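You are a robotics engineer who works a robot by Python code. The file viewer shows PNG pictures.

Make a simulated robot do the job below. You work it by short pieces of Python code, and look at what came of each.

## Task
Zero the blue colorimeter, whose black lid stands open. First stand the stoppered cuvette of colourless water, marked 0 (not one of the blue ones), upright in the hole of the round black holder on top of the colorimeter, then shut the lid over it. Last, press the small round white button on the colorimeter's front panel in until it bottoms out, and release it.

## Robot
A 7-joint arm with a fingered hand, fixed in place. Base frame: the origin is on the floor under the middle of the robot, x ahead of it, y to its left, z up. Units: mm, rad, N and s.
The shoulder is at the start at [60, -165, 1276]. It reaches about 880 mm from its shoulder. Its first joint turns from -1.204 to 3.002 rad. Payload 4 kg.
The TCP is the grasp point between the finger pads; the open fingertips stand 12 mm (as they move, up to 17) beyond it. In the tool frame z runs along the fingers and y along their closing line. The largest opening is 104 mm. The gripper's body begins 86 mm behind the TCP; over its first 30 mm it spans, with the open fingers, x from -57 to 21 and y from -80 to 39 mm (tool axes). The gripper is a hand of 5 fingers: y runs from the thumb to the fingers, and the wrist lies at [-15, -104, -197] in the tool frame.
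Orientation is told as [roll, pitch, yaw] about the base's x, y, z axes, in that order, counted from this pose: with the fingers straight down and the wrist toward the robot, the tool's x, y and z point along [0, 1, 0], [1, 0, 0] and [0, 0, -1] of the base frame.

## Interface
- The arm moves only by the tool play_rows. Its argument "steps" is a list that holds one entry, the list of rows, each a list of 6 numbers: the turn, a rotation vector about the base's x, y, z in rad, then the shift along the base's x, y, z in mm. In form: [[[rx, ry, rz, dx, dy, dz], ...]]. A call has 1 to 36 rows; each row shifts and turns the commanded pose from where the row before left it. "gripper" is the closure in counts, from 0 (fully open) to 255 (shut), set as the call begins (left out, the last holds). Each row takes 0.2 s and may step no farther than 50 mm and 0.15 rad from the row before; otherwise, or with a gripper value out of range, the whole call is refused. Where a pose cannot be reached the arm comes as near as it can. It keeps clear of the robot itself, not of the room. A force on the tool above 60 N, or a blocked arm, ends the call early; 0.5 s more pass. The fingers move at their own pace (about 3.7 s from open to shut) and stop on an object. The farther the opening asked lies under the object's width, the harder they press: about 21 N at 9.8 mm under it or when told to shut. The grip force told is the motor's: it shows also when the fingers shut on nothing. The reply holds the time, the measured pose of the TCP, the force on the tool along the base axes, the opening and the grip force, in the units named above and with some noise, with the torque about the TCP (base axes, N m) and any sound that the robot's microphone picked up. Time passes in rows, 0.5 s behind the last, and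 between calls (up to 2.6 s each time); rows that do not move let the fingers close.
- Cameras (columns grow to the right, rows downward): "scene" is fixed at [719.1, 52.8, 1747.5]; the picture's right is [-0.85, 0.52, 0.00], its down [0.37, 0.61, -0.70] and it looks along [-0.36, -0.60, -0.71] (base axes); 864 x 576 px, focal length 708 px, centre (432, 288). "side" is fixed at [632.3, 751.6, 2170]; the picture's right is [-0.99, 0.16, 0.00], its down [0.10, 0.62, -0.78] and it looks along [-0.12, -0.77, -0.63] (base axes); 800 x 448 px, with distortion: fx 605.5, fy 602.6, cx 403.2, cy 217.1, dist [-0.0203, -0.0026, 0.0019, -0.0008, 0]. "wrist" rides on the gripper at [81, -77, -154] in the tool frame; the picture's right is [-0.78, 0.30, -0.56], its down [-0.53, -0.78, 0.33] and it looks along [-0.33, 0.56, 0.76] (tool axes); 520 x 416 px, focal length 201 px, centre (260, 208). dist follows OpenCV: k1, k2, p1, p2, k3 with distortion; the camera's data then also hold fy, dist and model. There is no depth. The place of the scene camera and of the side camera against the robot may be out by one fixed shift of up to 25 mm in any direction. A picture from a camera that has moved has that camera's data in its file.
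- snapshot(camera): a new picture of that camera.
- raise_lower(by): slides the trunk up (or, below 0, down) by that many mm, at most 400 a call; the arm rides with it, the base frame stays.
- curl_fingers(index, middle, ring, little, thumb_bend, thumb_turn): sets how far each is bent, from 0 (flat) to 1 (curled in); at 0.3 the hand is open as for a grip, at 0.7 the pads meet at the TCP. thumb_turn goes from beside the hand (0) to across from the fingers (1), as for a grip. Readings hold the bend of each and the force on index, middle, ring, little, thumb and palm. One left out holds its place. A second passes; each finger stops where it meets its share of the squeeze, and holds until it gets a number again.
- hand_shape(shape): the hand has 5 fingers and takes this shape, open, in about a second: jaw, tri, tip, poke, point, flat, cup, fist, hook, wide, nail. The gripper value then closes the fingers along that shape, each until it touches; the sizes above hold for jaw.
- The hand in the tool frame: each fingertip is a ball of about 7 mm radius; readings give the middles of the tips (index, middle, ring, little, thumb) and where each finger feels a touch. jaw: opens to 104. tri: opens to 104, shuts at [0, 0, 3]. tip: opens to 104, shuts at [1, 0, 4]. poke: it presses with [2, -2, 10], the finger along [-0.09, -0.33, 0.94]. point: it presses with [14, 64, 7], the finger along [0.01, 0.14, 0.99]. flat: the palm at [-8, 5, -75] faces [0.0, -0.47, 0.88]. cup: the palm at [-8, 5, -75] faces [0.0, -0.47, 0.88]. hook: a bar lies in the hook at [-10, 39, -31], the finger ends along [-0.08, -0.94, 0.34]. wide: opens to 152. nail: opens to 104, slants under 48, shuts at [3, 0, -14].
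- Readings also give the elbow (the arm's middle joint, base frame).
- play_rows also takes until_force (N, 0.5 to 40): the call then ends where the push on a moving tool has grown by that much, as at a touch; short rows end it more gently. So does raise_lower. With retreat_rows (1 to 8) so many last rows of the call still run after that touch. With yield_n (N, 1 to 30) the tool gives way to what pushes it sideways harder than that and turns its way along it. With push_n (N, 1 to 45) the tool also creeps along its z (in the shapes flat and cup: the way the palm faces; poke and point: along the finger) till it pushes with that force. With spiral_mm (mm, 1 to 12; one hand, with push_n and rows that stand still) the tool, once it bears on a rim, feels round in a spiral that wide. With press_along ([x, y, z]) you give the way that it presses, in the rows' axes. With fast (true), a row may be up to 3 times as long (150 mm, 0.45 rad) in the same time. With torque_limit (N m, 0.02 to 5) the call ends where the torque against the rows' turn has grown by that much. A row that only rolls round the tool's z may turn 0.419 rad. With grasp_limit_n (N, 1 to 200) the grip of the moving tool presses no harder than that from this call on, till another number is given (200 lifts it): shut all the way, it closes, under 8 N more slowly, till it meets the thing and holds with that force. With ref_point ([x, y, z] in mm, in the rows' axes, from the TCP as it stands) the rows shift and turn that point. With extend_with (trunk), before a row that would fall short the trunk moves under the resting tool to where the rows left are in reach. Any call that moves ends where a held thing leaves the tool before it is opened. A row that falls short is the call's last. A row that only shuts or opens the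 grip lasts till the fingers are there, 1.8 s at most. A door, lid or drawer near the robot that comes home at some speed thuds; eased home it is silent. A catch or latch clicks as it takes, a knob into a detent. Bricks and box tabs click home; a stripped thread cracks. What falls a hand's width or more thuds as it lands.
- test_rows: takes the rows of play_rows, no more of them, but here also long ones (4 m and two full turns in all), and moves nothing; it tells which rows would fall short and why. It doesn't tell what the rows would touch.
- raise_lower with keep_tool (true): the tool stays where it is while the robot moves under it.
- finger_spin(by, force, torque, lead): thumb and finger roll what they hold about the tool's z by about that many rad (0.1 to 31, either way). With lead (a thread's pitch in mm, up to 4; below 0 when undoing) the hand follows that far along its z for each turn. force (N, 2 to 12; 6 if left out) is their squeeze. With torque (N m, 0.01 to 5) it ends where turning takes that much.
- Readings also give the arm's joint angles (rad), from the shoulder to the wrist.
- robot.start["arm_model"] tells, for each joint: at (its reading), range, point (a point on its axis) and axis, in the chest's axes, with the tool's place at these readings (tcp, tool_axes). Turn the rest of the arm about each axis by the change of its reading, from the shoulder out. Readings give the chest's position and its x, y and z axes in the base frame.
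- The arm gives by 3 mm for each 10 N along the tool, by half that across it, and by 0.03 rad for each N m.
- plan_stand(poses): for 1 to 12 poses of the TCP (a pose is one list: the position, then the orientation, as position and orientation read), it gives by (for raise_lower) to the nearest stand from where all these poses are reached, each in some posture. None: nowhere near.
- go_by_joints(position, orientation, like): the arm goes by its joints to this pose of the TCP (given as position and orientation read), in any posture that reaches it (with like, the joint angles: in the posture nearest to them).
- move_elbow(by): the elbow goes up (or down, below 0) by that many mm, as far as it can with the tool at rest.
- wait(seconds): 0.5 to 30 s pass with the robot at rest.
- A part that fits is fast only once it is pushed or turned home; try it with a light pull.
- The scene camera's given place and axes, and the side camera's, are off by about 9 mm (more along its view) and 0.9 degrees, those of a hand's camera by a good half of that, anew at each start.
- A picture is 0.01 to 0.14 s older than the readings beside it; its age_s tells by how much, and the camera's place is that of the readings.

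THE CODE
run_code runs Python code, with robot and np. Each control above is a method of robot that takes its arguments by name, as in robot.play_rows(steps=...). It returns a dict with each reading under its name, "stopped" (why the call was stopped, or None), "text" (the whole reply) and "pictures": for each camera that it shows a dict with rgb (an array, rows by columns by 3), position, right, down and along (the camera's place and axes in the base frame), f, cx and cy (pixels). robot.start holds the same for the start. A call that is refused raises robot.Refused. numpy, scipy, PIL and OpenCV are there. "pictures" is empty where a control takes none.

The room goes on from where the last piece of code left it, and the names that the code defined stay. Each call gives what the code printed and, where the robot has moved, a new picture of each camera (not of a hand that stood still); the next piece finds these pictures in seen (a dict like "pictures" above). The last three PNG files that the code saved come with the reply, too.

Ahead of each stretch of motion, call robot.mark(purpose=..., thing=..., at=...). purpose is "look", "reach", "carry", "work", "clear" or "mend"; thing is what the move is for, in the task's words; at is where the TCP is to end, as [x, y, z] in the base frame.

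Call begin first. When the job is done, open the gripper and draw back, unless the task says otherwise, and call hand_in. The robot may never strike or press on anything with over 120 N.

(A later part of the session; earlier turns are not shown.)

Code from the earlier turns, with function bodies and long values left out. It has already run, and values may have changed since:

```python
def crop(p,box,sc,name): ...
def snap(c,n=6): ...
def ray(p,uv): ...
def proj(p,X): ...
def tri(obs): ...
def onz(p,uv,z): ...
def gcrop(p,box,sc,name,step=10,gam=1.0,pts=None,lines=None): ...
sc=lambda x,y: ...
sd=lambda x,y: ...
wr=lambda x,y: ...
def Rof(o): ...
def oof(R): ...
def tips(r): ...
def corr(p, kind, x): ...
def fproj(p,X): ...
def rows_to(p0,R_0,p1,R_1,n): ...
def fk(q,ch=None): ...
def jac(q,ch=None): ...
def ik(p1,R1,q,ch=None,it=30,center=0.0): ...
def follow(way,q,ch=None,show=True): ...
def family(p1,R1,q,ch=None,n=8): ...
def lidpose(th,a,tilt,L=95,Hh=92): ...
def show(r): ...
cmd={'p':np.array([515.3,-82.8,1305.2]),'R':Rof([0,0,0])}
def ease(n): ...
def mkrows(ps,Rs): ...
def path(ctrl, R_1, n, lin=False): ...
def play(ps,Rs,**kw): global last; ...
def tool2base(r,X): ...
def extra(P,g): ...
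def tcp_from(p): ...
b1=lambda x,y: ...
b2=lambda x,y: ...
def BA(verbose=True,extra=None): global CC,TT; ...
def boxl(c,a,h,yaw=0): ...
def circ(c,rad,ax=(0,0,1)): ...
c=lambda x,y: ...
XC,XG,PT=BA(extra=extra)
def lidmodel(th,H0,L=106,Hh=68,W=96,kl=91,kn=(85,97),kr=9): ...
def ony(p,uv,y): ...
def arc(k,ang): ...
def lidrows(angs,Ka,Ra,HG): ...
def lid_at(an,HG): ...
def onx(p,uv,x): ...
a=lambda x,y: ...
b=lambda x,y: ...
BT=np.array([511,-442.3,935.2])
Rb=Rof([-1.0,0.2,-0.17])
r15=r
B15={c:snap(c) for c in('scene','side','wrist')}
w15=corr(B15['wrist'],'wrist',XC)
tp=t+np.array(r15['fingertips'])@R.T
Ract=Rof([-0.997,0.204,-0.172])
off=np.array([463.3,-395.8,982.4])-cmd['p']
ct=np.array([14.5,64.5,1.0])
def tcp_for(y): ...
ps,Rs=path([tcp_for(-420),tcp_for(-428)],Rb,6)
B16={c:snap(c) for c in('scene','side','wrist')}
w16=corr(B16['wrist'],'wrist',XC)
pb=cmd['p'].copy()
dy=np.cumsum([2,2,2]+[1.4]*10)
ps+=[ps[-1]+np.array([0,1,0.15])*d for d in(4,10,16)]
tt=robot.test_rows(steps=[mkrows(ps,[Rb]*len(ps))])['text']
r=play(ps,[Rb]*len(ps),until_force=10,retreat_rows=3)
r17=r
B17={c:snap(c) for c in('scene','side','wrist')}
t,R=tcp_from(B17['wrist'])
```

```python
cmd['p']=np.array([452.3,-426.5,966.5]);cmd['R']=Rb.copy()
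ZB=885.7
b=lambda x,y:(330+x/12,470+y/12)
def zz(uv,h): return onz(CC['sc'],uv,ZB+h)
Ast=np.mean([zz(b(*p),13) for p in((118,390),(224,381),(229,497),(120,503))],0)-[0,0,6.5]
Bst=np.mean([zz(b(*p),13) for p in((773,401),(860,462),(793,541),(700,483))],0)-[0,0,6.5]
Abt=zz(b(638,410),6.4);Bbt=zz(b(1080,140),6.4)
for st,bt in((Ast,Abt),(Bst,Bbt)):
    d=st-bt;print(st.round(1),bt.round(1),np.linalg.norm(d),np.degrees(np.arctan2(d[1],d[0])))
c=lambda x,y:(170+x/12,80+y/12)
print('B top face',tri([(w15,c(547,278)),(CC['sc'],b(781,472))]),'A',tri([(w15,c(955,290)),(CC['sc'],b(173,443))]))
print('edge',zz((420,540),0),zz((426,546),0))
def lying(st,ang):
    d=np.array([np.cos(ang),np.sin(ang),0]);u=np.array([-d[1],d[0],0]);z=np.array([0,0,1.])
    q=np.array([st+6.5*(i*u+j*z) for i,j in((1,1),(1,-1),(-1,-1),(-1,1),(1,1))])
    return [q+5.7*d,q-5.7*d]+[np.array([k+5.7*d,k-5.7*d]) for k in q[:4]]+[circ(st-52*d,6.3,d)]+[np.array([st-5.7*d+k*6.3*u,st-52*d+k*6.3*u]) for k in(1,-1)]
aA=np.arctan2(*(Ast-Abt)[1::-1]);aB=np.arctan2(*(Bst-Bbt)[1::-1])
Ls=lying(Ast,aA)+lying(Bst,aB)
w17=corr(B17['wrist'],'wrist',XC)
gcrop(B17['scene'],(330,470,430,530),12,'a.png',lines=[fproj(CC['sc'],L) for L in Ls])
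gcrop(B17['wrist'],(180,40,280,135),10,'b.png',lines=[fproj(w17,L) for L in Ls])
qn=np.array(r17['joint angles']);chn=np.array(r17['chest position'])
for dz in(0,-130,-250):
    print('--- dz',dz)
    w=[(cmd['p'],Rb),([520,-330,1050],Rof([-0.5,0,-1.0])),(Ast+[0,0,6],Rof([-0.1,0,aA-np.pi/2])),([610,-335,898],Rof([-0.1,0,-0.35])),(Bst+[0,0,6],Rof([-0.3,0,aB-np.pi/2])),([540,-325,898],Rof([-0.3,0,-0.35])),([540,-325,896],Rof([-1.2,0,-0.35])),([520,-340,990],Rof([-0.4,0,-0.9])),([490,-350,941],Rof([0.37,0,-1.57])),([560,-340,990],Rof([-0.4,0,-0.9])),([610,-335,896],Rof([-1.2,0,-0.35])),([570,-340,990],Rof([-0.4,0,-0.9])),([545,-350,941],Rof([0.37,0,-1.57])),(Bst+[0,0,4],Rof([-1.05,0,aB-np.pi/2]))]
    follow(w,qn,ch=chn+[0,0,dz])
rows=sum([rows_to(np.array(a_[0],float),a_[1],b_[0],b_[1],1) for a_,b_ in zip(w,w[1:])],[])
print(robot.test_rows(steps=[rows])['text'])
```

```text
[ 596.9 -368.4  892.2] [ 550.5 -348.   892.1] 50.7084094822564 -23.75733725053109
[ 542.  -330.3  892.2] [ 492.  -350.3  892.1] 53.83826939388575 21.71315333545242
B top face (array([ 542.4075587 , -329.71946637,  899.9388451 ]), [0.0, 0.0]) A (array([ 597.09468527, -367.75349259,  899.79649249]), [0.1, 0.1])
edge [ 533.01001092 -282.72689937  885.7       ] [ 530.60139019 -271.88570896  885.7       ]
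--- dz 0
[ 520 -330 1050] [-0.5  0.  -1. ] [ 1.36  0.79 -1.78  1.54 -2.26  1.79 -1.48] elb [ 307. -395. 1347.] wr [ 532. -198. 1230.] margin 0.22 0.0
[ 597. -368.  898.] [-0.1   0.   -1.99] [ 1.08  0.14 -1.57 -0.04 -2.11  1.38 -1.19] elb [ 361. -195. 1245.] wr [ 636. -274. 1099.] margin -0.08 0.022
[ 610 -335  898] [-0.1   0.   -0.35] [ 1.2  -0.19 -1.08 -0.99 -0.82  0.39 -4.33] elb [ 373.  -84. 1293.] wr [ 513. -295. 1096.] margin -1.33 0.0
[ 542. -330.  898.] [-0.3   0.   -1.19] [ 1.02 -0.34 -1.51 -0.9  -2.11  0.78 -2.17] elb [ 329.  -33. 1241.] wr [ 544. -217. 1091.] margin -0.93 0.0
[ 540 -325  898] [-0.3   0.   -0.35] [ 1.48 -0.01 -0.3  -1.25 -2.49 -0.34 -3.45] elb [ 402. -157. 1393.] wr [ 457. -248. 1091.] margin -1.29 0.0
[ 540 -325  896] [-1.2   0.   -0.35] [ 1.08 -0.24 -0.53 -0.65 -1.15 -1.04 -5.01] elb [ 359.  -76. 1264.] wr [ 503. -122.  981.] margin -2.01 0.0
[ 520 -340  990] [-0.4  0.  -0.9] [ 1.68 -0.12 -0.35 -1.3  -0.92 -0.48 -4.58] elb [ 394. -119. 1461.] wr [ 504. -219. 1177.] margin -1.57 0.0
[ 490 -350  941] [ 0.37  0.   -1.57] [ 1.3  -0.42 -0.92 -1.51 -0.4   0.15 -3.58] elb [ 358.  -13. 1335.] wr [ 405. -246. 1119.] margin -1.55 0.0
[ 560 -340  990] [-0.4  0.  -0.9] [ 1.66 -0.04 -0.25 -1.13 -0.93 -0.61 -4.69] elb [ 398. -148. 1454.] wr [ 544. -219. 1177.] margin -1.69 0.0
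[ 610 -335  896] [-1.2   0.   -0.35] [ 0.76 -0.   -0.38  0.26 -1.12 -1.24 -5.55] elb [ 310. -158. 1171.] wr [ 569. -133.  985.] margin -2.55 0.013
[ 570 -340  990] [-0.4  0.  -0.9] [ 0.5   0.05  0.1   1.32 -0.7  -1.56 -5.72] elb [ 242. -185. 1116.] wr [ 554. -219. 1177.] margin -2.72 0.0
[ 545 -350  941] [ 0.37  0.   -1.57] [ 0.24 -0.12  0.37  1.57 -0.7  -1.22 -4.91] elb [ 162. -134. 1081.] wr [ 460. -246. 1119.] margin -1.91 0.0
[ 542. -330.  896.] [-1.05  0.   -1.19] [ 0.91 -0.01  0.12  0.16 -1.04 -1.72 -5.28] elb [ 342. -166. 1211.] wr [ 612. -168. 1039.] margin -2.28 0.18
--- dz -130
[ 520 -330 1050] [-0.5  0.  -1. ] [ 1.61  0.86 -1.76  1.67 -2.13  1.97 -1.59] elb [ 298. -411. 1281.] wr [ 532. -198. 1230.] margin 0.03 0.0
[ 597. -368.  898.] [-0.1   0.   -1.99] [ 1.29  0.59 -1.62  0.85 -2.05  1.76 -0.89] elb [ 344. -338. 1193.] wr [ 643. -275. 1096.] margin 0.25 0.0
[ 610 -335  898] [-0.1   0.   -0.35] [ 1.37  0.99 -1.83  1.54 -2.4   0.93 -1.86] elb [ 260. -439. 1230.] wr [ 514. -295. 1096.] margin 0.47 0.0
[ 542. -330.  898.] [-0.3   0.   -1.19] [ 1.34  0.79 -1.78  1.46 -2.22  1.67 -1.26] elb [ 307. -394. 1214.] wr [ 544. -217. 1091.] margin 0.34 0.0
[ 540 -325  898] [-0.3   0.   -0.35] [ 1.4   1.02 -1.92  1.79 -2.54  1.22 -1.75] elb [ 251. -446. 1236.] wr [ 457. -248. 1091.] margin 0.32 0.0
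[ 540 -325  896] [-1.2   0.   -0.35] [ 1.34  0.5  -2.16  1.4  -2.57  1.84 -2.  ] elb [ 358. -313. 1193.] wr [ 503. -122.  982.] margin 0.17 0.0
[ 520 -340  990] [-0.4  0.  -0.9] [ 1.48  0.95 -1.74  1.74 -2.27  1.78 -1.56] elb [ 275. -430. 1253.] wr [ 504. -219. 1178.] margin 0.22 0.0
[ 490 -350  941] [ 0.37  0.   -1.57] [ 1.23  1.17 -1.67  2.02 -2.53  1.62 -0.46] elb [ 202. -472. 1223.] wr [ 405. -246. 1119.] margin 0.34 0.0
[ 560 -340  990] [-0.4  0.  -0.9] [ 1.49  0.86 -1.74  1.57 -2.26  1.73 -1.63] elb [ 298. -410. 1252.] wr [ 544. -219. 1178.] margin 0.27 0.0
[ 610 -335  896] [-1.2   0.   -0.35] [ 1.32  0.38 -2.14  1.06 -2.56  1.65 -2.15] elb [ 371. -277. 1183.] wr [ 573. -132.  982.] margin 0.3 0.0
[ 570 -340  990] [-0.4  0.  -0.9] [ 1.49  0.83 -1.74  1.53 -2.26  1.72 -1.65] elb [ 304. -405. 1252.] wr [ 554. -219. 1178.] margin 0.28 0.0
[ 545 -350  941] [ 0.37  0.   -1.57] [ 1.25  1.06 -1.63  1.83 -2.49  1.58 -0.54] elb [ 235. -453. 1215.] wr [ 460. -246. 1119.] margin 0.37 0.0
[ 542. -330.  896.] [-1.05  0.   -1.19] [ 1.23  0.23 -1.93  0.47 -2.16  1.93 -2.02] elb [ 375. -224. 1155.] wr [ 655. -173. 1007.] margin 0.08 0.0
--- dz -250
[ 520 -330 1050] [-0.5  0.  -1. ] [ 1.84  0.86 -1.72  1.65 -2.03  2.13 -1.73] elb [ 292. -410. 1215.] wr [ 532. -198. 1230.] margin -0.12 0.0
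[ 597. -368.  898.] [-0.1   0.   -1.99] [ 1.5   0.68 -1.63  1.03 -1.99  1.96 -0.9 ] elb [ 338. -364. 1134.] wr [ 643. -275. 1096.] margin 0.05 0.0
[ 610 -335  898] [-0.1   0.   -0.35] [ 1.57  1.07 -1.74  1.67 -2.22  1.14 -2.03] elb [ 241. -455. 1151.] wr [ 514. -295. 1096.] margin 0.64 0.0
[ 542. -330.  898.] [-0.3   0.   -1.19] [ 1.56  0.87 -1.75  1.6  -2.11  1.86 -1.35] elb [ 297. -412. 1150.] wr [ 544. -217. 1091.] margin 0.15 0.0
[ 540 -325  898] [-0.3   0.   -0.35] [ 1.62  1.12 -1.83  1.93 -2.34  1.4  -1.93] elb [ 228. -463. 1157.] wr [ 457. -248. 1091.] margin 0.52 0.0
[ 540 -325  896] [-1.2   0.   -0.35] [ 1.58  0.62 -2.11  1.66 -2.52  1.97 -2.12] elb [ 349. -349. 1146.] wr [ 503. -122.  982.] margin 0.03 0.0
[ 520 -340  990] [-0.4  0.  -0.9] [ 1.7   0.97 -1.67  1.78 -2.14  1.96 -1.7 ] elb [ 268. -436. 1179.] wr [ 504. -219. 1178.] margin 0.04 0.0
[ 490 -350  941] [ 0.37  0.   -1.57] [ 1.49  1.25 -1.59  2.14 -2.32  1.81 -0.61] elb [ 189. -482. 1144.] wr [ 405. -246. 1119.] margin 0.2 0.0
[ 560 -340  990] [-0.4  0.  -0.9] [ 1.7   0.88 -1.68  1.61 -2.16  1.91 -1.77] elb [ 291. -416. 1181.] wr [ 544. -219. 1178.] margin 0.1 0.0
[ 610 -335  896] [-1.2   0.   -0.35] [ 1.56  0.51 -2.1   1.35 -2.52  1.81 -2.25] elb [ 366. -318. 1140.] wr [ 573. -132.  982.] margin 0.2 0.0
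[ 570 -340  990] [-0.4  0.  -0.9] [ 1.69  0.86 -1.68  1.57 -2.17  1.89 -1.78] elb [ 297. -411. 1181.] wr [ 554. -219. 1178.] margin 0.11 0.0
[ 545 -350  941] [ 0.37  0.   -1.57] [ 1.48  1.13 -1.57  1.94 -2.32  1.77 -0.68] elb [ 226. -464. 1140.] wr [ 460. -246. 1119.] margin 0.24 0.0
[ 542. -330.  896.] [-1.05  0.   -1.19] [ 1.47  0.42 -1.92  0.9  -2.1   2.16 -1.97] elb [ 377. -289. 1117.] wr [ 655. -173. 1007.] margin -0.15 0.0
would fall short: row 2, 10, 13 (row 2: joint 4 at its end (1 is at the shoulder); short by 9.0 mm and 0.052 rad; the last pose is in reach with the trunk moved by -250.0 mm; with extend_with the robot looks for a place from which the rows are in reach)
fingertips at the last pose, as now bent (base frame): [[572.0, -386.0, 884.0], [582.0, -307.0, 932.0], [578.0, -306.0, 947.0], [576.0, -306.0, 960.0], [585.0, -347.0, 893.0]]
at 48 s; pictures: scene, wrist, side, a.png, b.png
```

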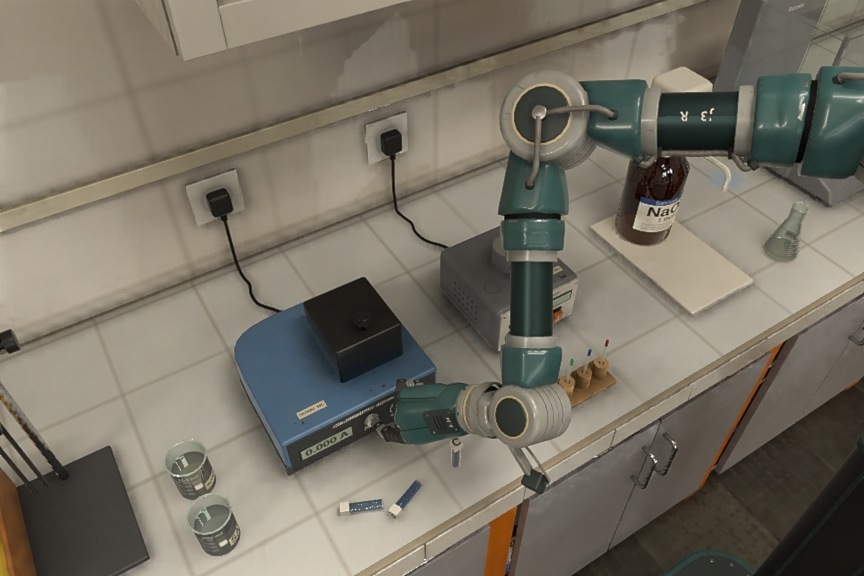

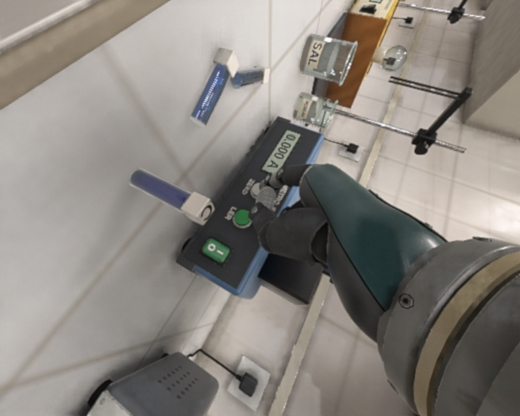

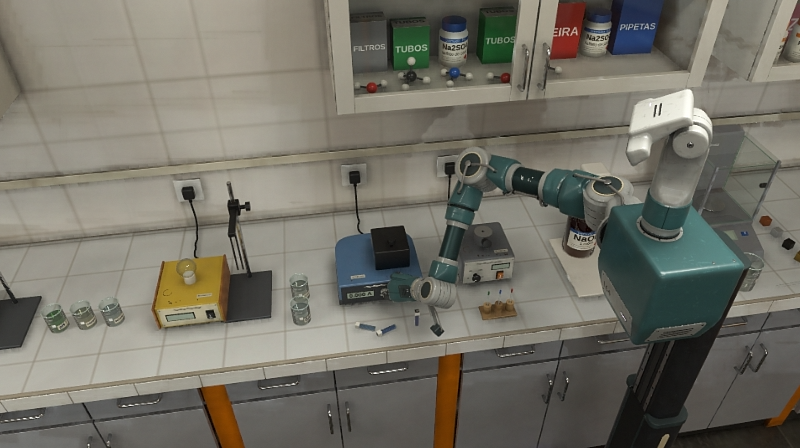

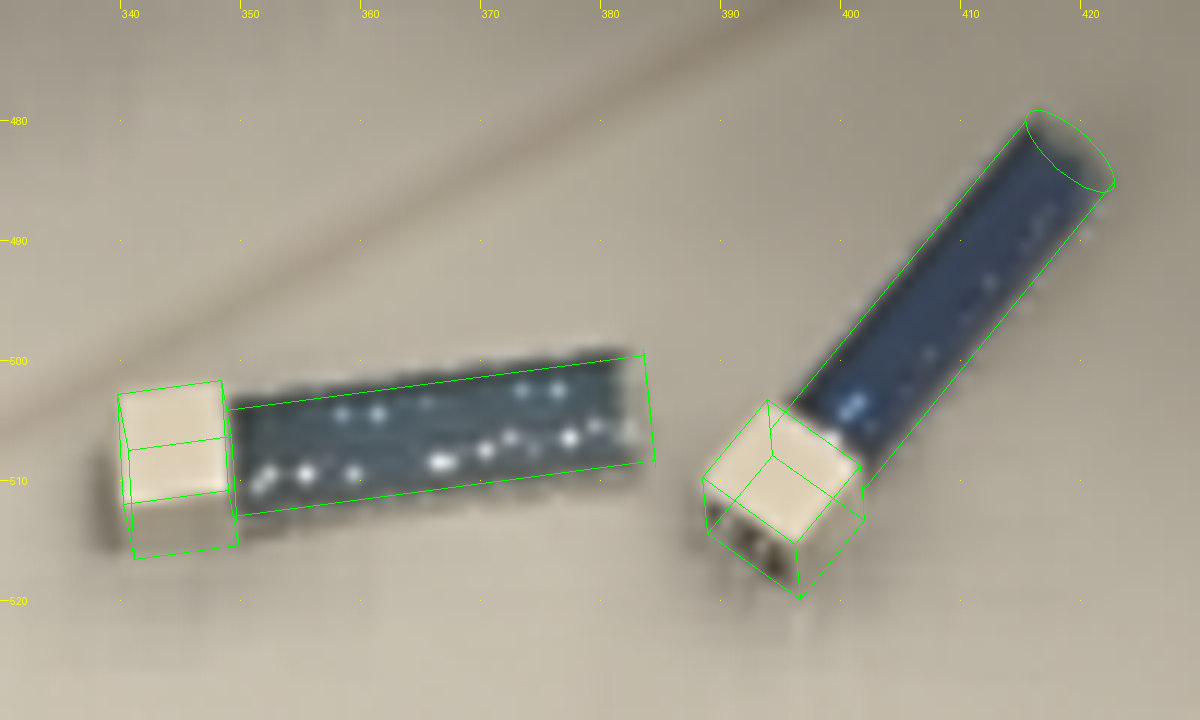

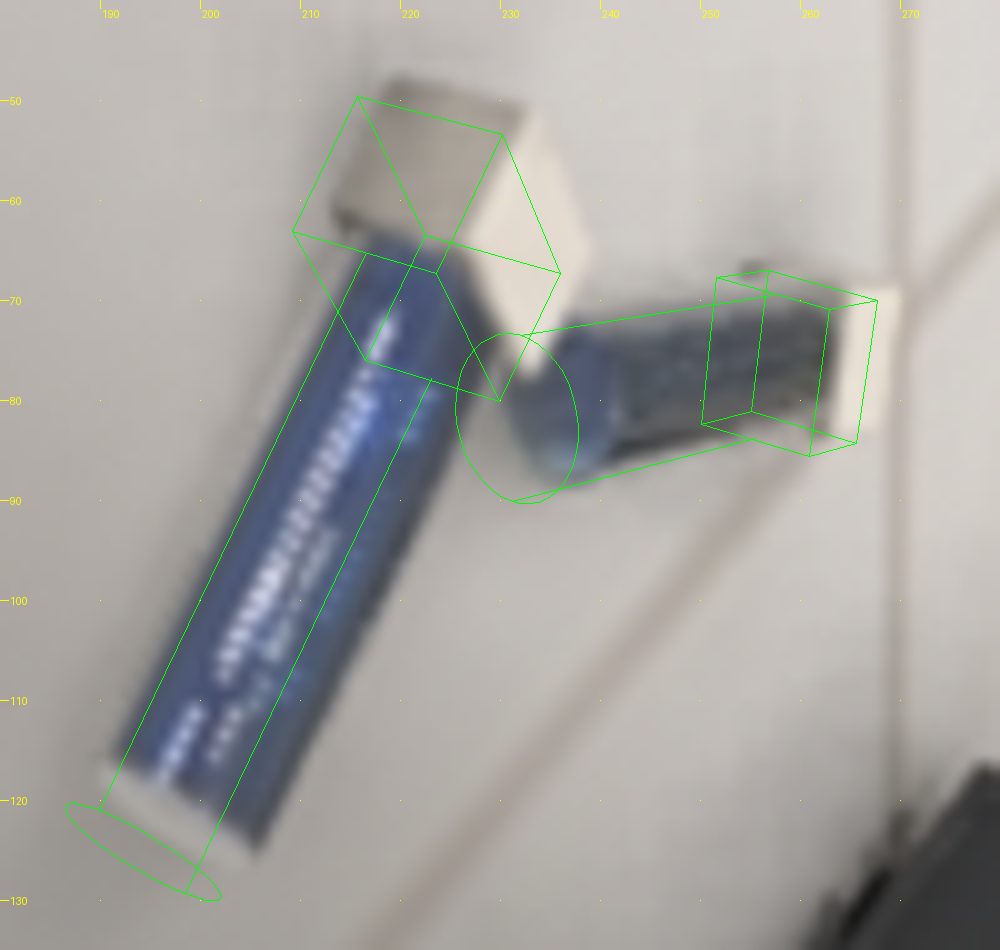

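```python
ZB=887.0
Ast=np.array([597.1,-367.8,893.5]);Bst=np.array([542.4,-329.7,893.5])
def seg(a,b,ra,rb,n=4): return [np.r_[np.array(a)*(1-t)+np.array(b)*t,ra*(1-t)+rb*t] for t in np.linspace(0,1,n)]
def handS(op,point=False):
    h=op/2+7;S=[]
    if point:
        S+=seg([14,62,0],[14,56,-40],8,11)+seg([14,56,-40],[13,25,-70],11,12)+seg([18,31,-27],[18,8,-35],9,11)+seg([18,8,-35],[15,-20,-55],11,16)+seg([15,-20,-55],[5,-40,-95],16,18)
    else:
        S+=seg([0,h,4],[2,h*.85+13,-13],8,9)+seg([2,h*.85+13,-13],[6,h*.6+28,-33],9,10.5)+seg([6,h*.6+28,-33],[12,25,-70],10.5,12)
        S+=seg([0,-h,3.5],[0.5,-h*.8-12,-20],8.5,11)+seg([0.5,-h*.8-12,-20],[2,-h*.45-30,-48],11,15)+seg([2,-h*.45-30,-48],[3,-45,-95],15,18)
    for tp,dp,pp,mp in(([-9,-4,-47],[-9.5,4,-32],[-9,30,-23],[-7,28,-68]),([-25,-7,-55],[-26,1,-39],[-27,27,-28],[-27,24,-72]),([-37,-8,-61],[-40,0,-46],[-44,23,-36],[-47,18,-77])):
        S+=seg(tp,dp,8,10)+seg(dp,pp,10,11)+seg(pp,mp,11,12)
    for x in(-42,-17,7): S+=seg([x,15,-82],[x*.7-5,-55,-130],17,22,5)
    S+=seg([-15,-60,-140],[-15,-104,-197],42,62,3)+seg([84,-82,-160],[35,-85,-175],28,15,4)
    return np.array(S)
def cbox(c): return (np.array([c[0]-6.5,c[1]-6.5,ZB]),np.array([c[0]+6.5,c[1]+6.5,944]))
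OBS={'C':cbox([434.7,-350.2]),'meter':(np.array([398,-680,ZB]),np.array([641,-449,973])),'ctl':(np.array([410,-450,920]),np.array([521,-440,950])),
'lid':(np.array([430,-606,972]),np.array([529,-496,1070])),'beak':(np.array([715,-540,ZB]),np.array([780,-384,962])),'bench':(np.array([-500,-890,0]),np.array([1500,-268,ZB])),'capil':(np.array([130,-390,ZB]),np.array([270,-320,1000]))}
def clear(ps,Rs,op,point=False,extra_pts=None):
    S=handS(op,point)
    if extra_pts is not None: S=np.vstack([S,extra_pts])
    out={}
    P=[cmd['p']]+list(ps);Q=[cmd['R']]+list(Rs)
    for i,(p,R) in enumerate(zip(P,Q)):
        if i==0: continue
        X=p+S[:,:3]@R.T
        for k,(lo,hi) in OBS.items():
            d=(np.linalg.norm(np.maximum(0,np.maximum(lo-X,X-hi)),axis=1)-S[:,3]).min()
            if k not in out or d<out[k][0]: out[k]=(round(float(d),1),i)
    return out
RA=Rof([-0.1,0,aA-np.pi/2])
top=Ast+[0,0,6+45+130]
ps,Rs=path([cmd['p']+[12,50,50],[520,-335,1075],top],RA,24)
print(clear(ps,Rs,0,True))
tt=robot.test_rows(steps=[mkrows(ps,Rs)])['text'];print(tt);assert tt.startswith('every')
print(max(np.linalg.norm(r_[:3]) for r_ in mkrows(ps,Rs)),clear([top-[0,0,130]],[RA],104))
assert min(v[0] for k,v in clear(ps[1:],Rs[1:],0,True).items() if k not in('ctl',))>8
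robot.mark(purpose='mend',thing='knocked-over blue cuvette A',at=(Ast+[0,0,6]).round(1).tolist())
r=play(ps,Rs)
if not r['stopped']:
    r=robot.hand_shape(shape='tip');show(r)
```

```text
{'C': (29.7, 1), 'meter': (12.3, 1), 'ctl': (3.3, 1), 'lid': (59.5, 1), 'beak': (163.1, 24), 'bench': (48.5, 1), 'capil': (118.2, 1)}
every row is in reach
fingertips at the last pose, as now bent (base frame): [[584.0, -429.0, 1072.0], [597.0, -360.0, 1132.0], [585.0, -351.0, 1137.0], [575.0, -346.0, 1143.0], [605.0, -404.0, 1098.0]]
0.1340679531041912 {'C': (107.2, 1), 'meter': (9.3, 1), 'ctl': (46.5, 1), 'lid': (73.3, 1), 'beak': (99.3, 1), 'bench': (45.5, 1), 'capil': (270.1, 1)}
stopped None
  time_s 53.1
  position [598.2, -367.2, 1073.3]
  orientation [-0.098, -0.004, -1.99]
  force [-0.3, -0.1, -0.3]
  wrist_torque [-0.01, -0.02, -0.02]
  opening 0.0
  grip_force 0.1
  bend [0.29, 1.0, 1.0, 1.0, 0.99, 0.87]
  finger forces [0.0, 0.1, 0.0, 0.0, 0.0, 0.0]
  fingertips [[15.0, 63.5, -0.4], [-10.4, -6.3, -58.3], [-25.3, -9.4, -62.3], [-37.1, -10.3, -67.3], [18.2, 30.8, -27.3]]
  joint angles [1.354, 0.634, -1.581, 0.949, -2.058, 1.862, -0.876]
  elbow [336.8, -349.1, 1343.1]
  chest position [4.3, -4.9, 1404.5]
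 * joints allow a turn about the tool's z of [0.524, -2.094]
cmd [ 597.1 -367.8 1074.5] [-0.1    0.    -1.985]
stopped None
  time_s 54.0
  position [598.5, -366.9, 1073.2]
  orientation [-0.098, -0.005, -1.988]
  force [0.2, 0.4, 0.4]
  wrist_torque [0.01, -0.01, 0.02]
  opening 99.5
  grip_force 0.0
  bend [0.3, 0.93, 0.96, 0.97, 0.32, 0.96]
  finger forces [0.1, 0.0, 0.0, 0.0, 0.1, 0.0]
  fingertips [[-0.3, 57.0, 1.7], [-8.8, -3.7, -47.7], [-25.2, -7.8, -57.3], [-35.6, -8.2, -63.6], [0.6, -53.0, 3.4]]
  joint angles [1.354, 0.632, -1.581, 0.948, -2.059, 1.861, -0.878]
  elbow [336.8, -349.1, 1343.1]
  chest position [4.3, -4.9, 1404.5]
at 54 s; pictures: scene, wrist, side
```

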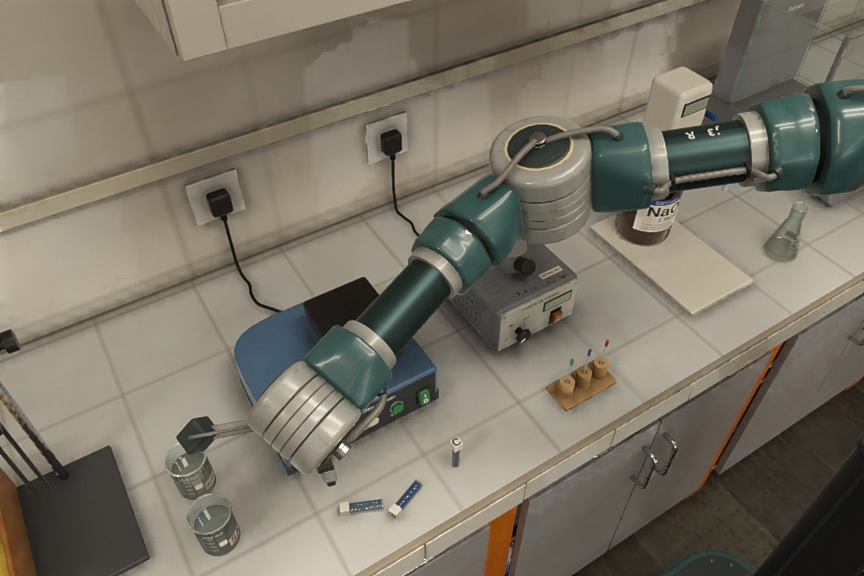

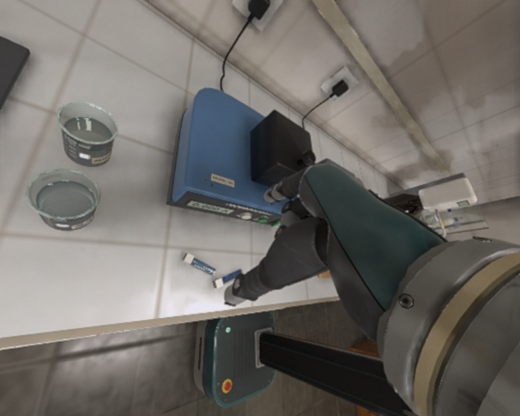

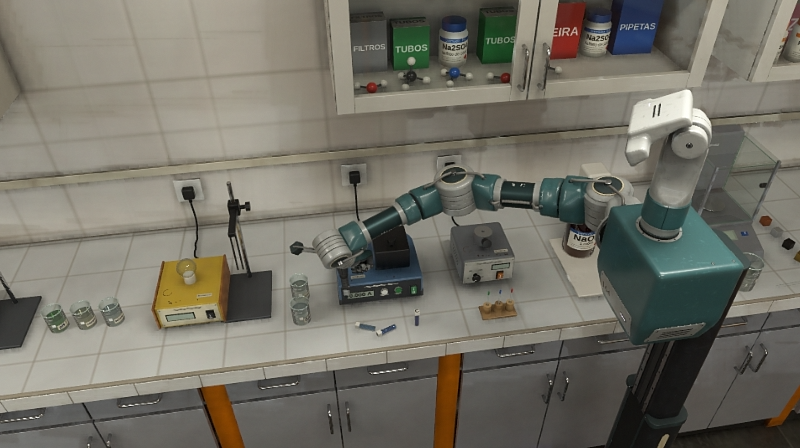

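```python
r=play(*path([cmd['p']+[-0.8,-0.5,-22]],RA,5),gripper=175)
print(r['opening'])
assert r['opening']<70
r=robot.raise_lower(by=-130);show(r);r18=r
cmd['p']=cmd['p']-[0,0,130]
B18={c:snap(c) for c in('scene','side','wrist')}
t,R=tcp_from(B18['wrist']);print(t,oof(R))
w18=corr(B18['wrist'],'wrist',XC)
Ls=lying(Ast,aA)+lying(Bst,aB)
gcrop(B18['wrist'],(210,205,310,295),11,'a.png',gam=0.8,lines=[fproj(w18,L) for L in Ls])
gcrop(B18['wrist'],(220,225,270,275),18,'b.png',gam=0.8)
gcrop(B18['side'],(335,295,410,345),14,'c.png',gam=0.8)
```

```text
stopped None
  time_s 55.6
  position [597.3, -367.1, 1050.6]
  orientation [-0.098, -0.005, -1.988]
  force [0.1, 0.5, -0.4]
  wrist_torque [-0.04, 0.01, 0.02]
  opening 34.2
  grip_force 5.3
  bend [0.59, 0.94, 0.96, 0.96, 0.57, 1.0]
  finger forces [0.0, 0.0, 0.1, 0.0, 0.0, 0.0]
  fingertips [[-1.0, 21.5, 2.4], [-8.8, -3.7, -47.7], [-25.0, -7.2, -56.4], [-35.5, -7.8, -61.8], [-0.3, -23.0, 3.4]]
  joint angles [1.319, 0.614, -1.588, 0.915, -2.063, 1.82, -0.874]
  elbow [340.8, -347.8, 1332.5]
  chest position [4.3, -4.8, 1404.5]
 * joints allow a turn about the tool's z of [0.349, -2.094]
cmd [ 596.3 -368.3 1052.5] [-0.1    0.    -1.985]
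34.2
stopped None
  time_s 57.6
  position [598.4, -368.0, 921.7]
  orientation [-0.098, -0.005, -1.988]
  force [-0.1, 0.4, -0.3]
  wrist_torque [0.0, 0.02, 0.0]
  opening 34.4
  grip_force 0.1
  bend [0.57, 0.93, 0.95, 0.96, 0.57, 1.0]
  finger forces [0.1, 0.1, 0.1, 0.0, 0.1, 0.1]
  fingertips [[0.0, 24.4, 3.8], [-9.6, -4.0, -46.8], [-25.1, -7.0, -55.0], [-35.5, -8.1, -61.0], [-0.1, -24.2, 2.7]]
  joint angles [1.316, 0.611, -1.581, 0.906, -2.072, 1.82, -0.88]
  elbow [340.8, -342.1, 1203.5]
  chest position [4.7, -3.0, 1275.3]
[ 599.50457596 -366.07295524  920.39630141] [-0.09777704 -0.00414065 -1.98708763]
at 58 s; pictures: scene, wrist, side, a.png, b.png, c.png
```

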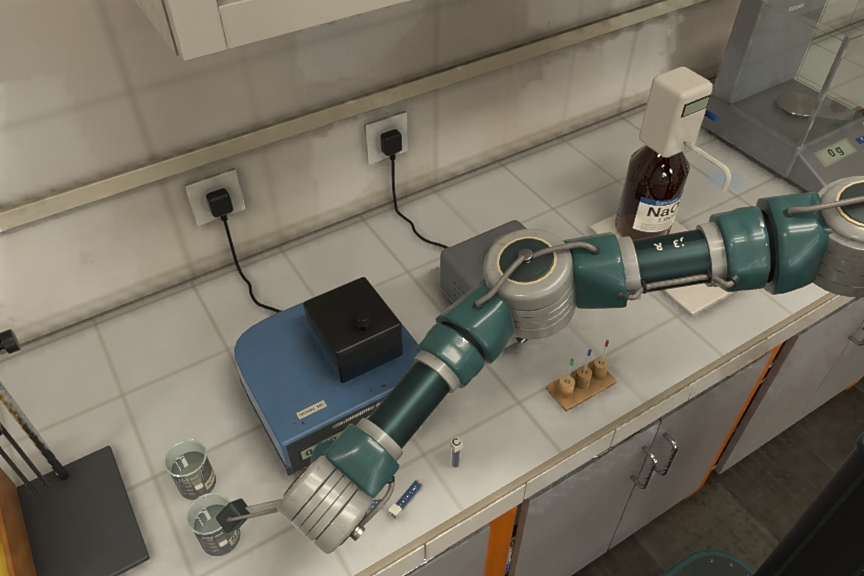

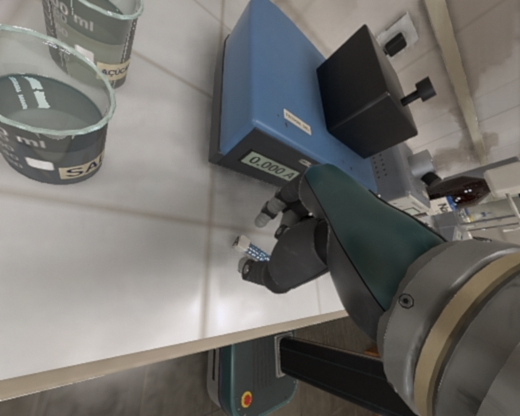

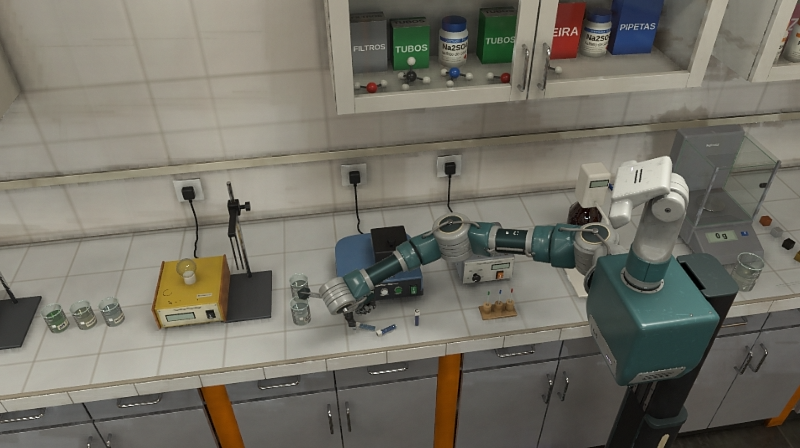

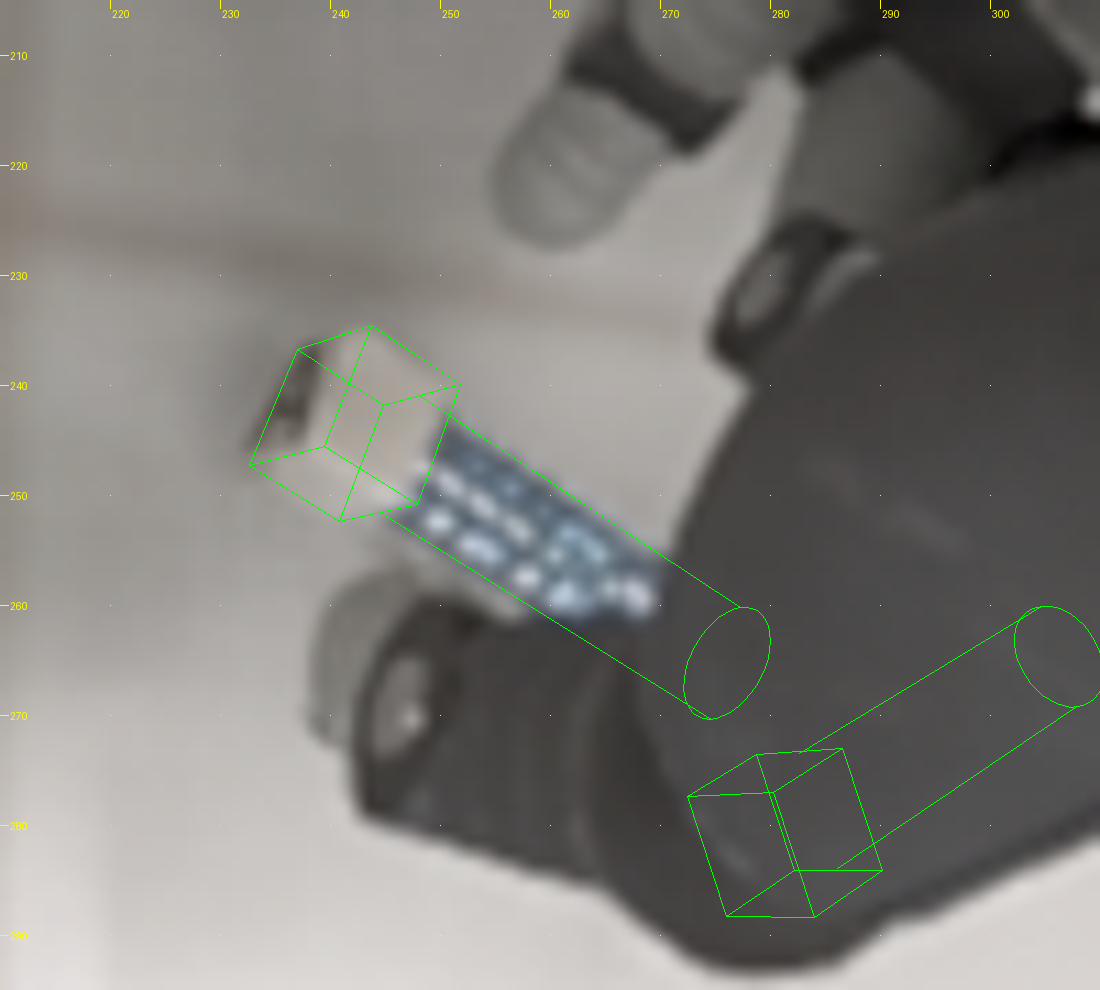

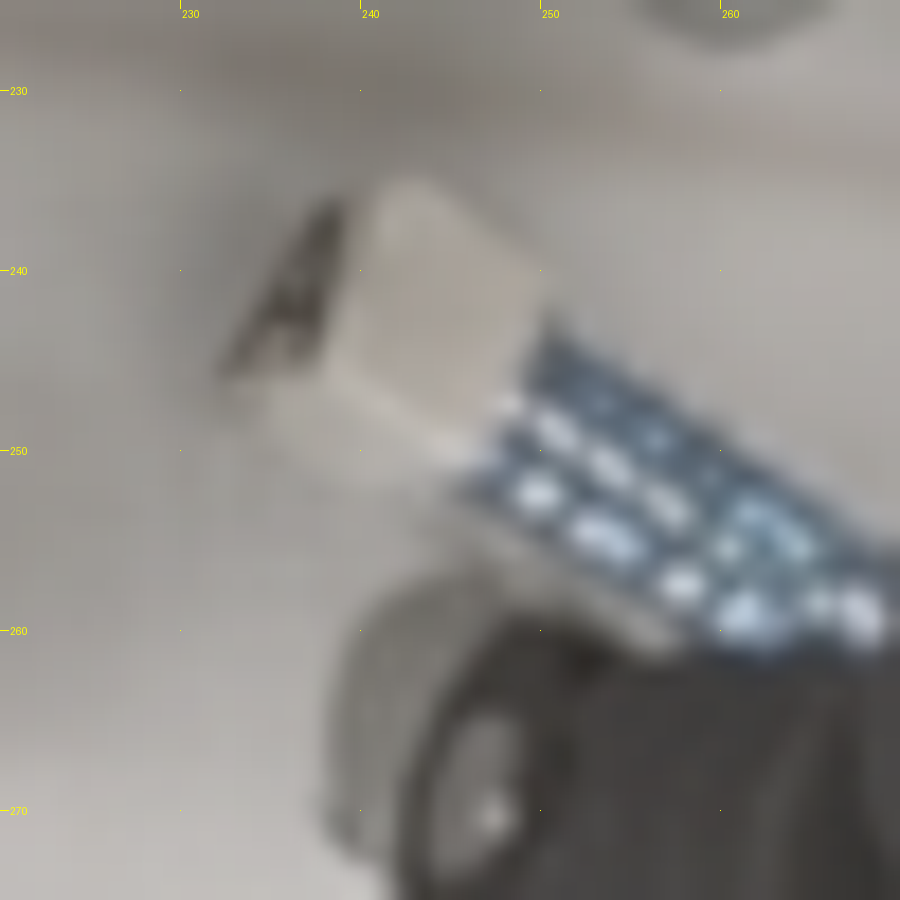

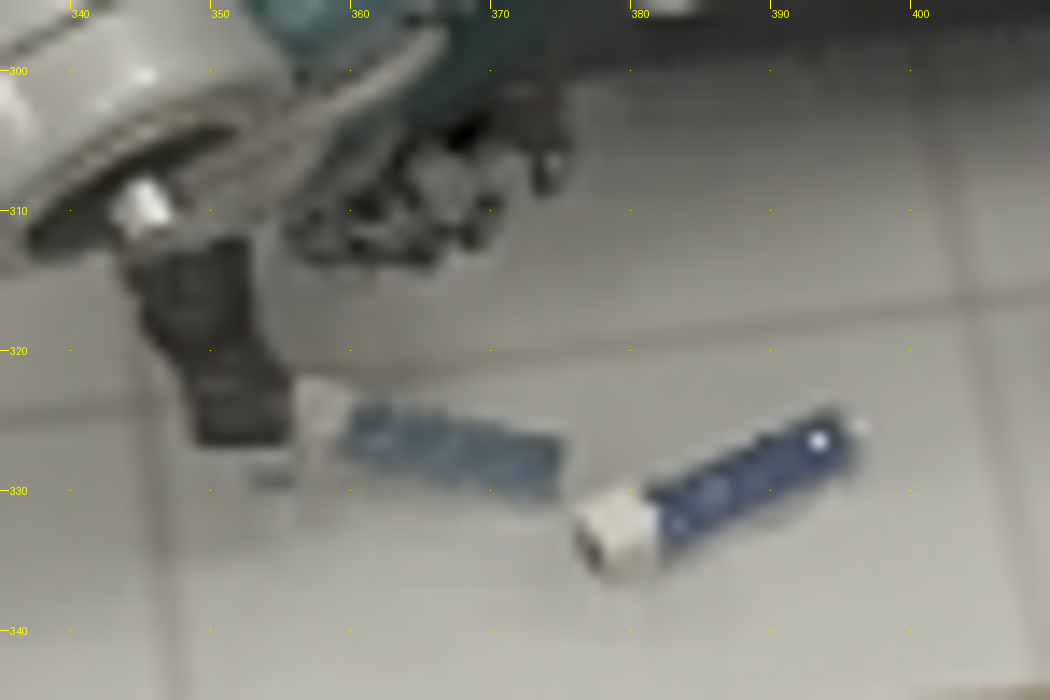

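```python
pb=cmd['p'].copy()
dz=np.cumsum([3,5,5,4,2.5,1.5,1.2,1,1,1,1,1])
ps=[pb+[-2.0*min(1,d/12),-1.5*min(1,d/12),-d] for d in dz]
r=play(ps,[RA]*len(ps),until_force=2.5);r19=r
B19={'wrist':snap('wrist')}
t,R=tcp_from(B19['wrist']);print(t,oof(R))
w19=corr(B19['wrist'],'wrist',XC)
gcrop(B19['wrist'],(220,205,300,285),12,'a.png',gam=0.8,pts=fproj(w19,np.array([t+R@[0.4,-1,6.0],t+R@[0.4,-1,-0.5]])))
```

```text
stopped stopped in row 7: the force on the tool changed by as much as was asked; the commanded pose now lies on the row's line, as far along as the tool got
  time_s 59.6
  position [596.9, -369.5, 900.5]
  orientation [-0.098, -0.004, -1.988]
  force [-0.6, -0.9, 0.0]
  wrist_torque [0.0, -0.01, 0.02]
  opening 34.7
  grip_force 0.3
  bend [0.57, 0.93, 0.95, 0.96, 0.57, 1.0]
  finger forces [0.0, 0.0, 0.1, 0.0, 0.5, 0.0]
  fingertips [[0.5, 24.6, 3.9], [-9.6, -4.0, -46.8], [-25.1, -7.0, -55.0], [-35.5, -8.1, -61.0], [-0.1, -24.2, 2.7]]
  joint angles [1.285, 0.597, -1.587, 0.871, -2.075, 1.78, -0.88]
  elbow [342.8, -337.6, 1191.9]
  chest position [4.6, -3.1, 1275.2]
 * touch [None, None, None, None, [2.5, -27.2, 12.5]]
 * joints allow a turn about the tool's z of [0.349, -2.094]
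 * stopped in row 7 the force on the tool changed by as much as was asked; the commanded pose now lies on the row's line, as far along as the tool got
cmd [ 596.9 -369.5  900.5] [-0.098 -0.004 -1.988]
[ 595.96171247 -369.14711582  898.58189223] [-0.09742747 -0.00438785 -1.98943269]
at 60 s; pictures: scene, wrist, side, a.png
```

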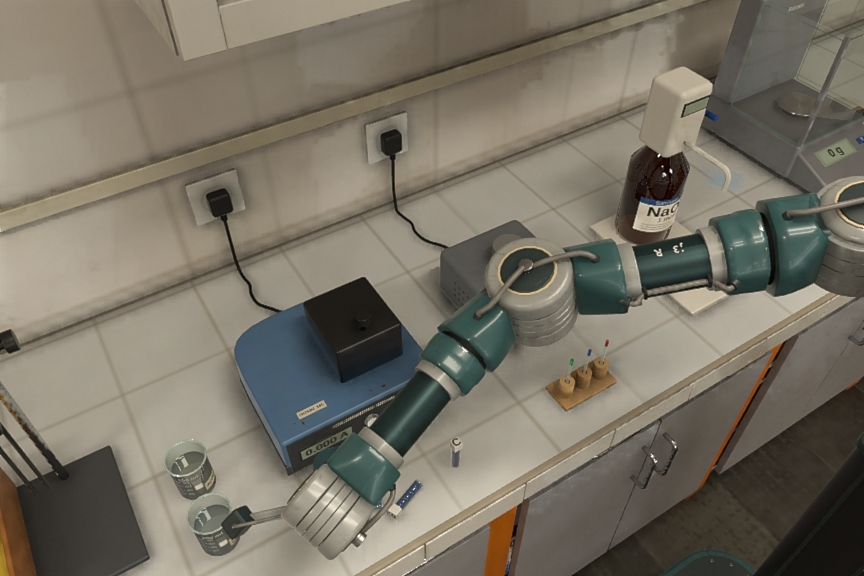

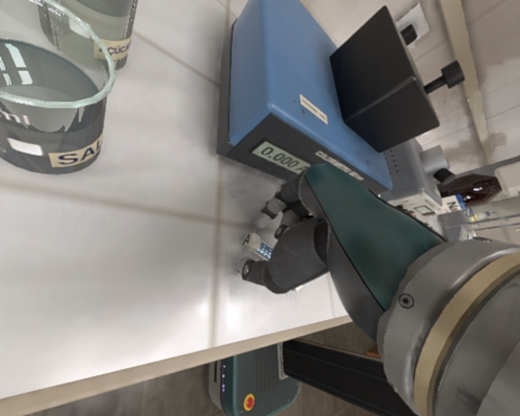

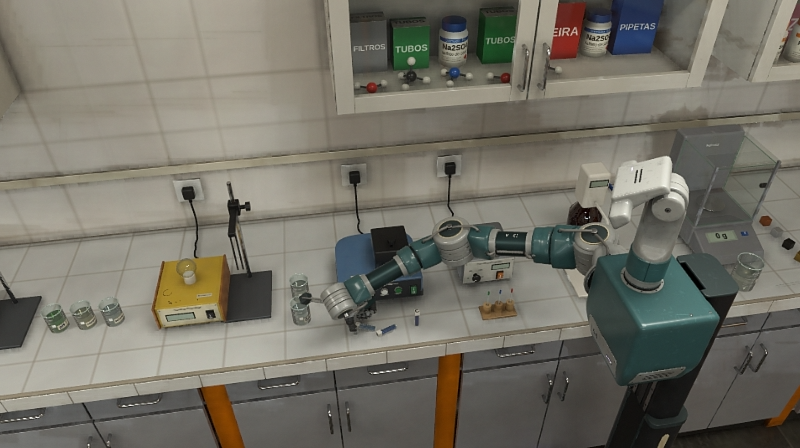

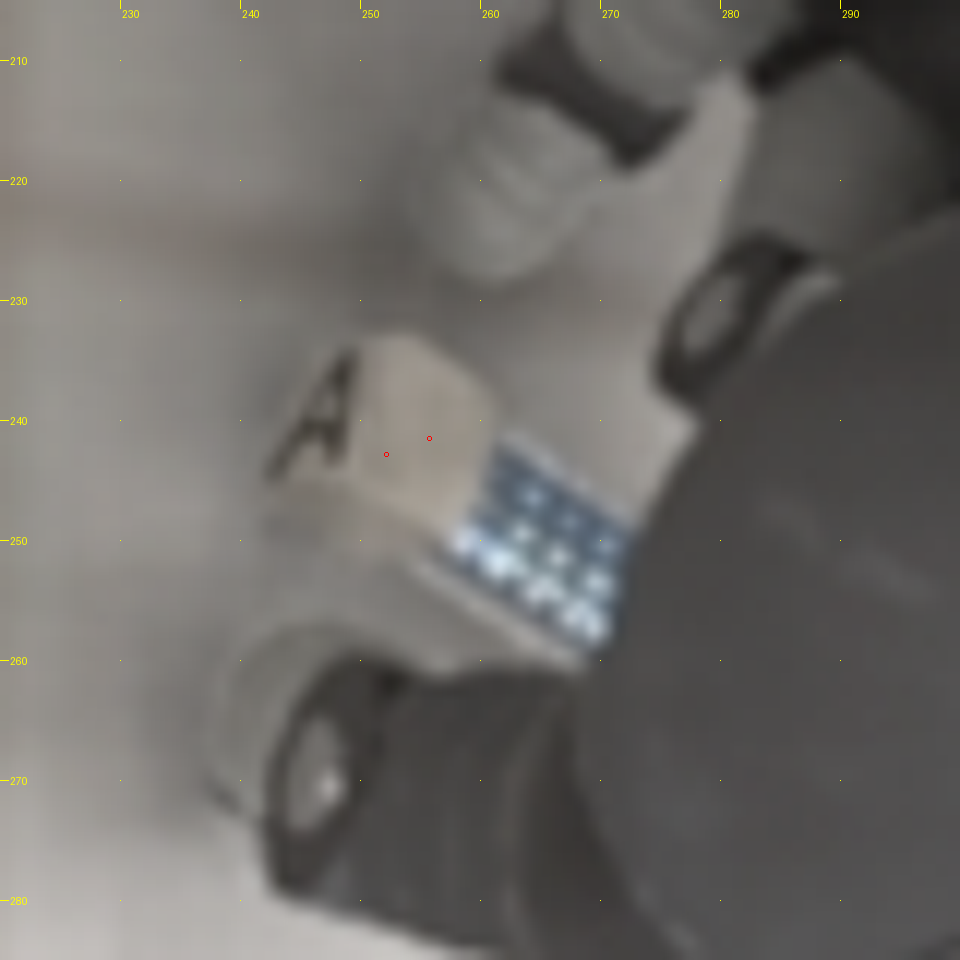

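```python
cmd['p']=np.array([596.4,-369.3,899.6]);cmd['R']=RA.copy()
r=play([cmd['p']+[0,0,0.3]]*4,[RA]*4,gripper=255,grasp_limit_n=6);r20=r
B20={'wrist':snap('wrist')}
gcrop(B20['wrist'],(220,205,300,285),10,'a.png',gam=0.8)
def tway(w):
    w=[(cmd['p'],cmd['R'])]+w
    rows=sum([rows_to(np.array(a_[0],float),a_[1],b_[0],b_[1],1) for a_,b_ in zip(w,w[1:])],[])
    return robot.test_rows(steps=[rows])['text'].split('\n')[0]
RA2=Rof([-0.1,0,-0.35]);LA=np.array([620,-383,899.6])
for al,dy in((1.0,0),(1.05,0),(1.1,0),(1.15,0),(1.2,0),(1.1,0.1),(1.2,0.1)):
    RB=Rof([-al,0,aB-np.pi/2+dy]);gB=Bst+[0,0,2.5]-RB@[0.4,-1,3.6];RP=Rof([np.pi/2-al,0,-np.pi/2])
    print(al,dy,tway([(LA+[0,0,10],RA2),(LA+[0,0,40],RA2),(gB+[0,0,35],RB),(gB,RB),(gB+[0,0,50],RB),([492,-350,975],RP),([492,-350,941],RP)]))
    print('   ',clear([gB],[RB],30),clear([np.array([490,-350,941.])],[RP],30)['C'])
```

```text
stopped None
  time_s 62.2
  position [596.8, -369.6, 900.8]
  orientation [-0.098, -0.005, -1.988]
  force [-0.8, -1.1, 1.0]
  wrist_torque [-0.02, -0.01, 0.02]
  opening 9.9
  grip_force 5.3
  bend [0.66, 0.99, 1.0, 1.0, 0.66, 1.0]
  finger forces [6.1, 0.0, 0.1, 0.1, 5.1, 0.1]
  fingertips [[0.4, 11.4, 3.4], [-7.9, -3.2, -57.0], [-25.8, -7.7, -64.4], [-36.1, -8.4, -68.9], [0.6, -12.3, 3.3]]
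  joint angles [1.285, 0.595, -1.588, 0.871, -2.075, 1.78, -0.88]
  elbow [342.8, -337.6, 1191.9]
  chest position [4.5, -3.2, 1275.2]
 * mean force [0.11, -0.6, 0.98]
 * touch [[1.3, 8.1, 4.8], None, None, None, [-0.4, -6.9, 3.0]]
 * joints allow a turn about the tool's z of [0.349, -2.094]
cmd [ 596.4 -369.3  899.9] [-0.1    0.    -1.985]
1.0 0 every row is in reach
    {'C': (90.6, 1), 'meter': (82.1, 1), 'ctl': (87.4, 1), 'lid': (140.7, 1), 'beak': (100.7, 1), 'bench': (0.9, 1), 'capil': (256.2, 1)} (0.3, 1)
1.05 0 every row is in reach
    {'C': (90.6, 1), 'meter': (82.4, 1), 'ctl': (88.5, 1), 'lid': (142.3, 1), 'beak': (99.6, 1), 'bench': (0.9, 1), 'capil': (256.2, 1)} (2.5, 1)
1.1 0 every row is in reach
    {'C': (90.7, 1), 'meter': (82.6, 1), 'ctl': (88.5, 1), 'lid': (144.1, 1), 'beak': (98.7, 1), 'bench': (0.9, 1), 'capil': (256.2, 1)} (4.7, 1)
1.15 0 would fall short: row 4 (row 4: joint 4 at its end (1 is at the shoulder); short by 13.0 mm and 0.0 rad; another posture of the arm reaches the last pose; with extend_with the robot looks for a place from which the rows are in reach)
    {'C': (90.7, 1), 'meter': (82.8, 1), 'ctl': (88.5, 1), 'lid': (145.8, 1), 'beak': (97.9, 1), 'bench': (0.9, 1), 'capil': (256.2, 1)} (7.1, 1)
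1.2 0 would fall short: row 4 (row 4: the arm is stretched; short by 33.0 mm and 0.0 rad; another posture of the arm reaches the last pose; with extend_with the robot looks for a place from which the rows are in reach)
    {'C': (90.7, 1), 'meter': (83.0, 1), 'ctl': (88.5, 1), 'lid': (147.2, 1), 'beak': (97.2, 1), 'bench': (0.9, 1), 'capil': (256.3, 1)} (9.5, 1)
1.1 0.1 every row is in reach
    {'C': (88.6, 1), 'meter': (87.6, 1), 'ctl': (90.0, 1), 'lid': (146.7, 1), 'beak': (104.8, 1), 'bench': (0.9, 1), 'capil': (254.3, 1)} (4.7, 1)
1.2 0.1 every row is in reach
    {'C': (88.6, 1), 'meter': (88.0, 1), 'ctl': (90.0, 1), 'lid': (150.4, 1), 'beak': (103.8, 1), 'bench': (0.9, 1), 'capil': (254.3, 1)} (9.5, 1)
at 62 s; pictures: scene, wrist, side, a.png
```

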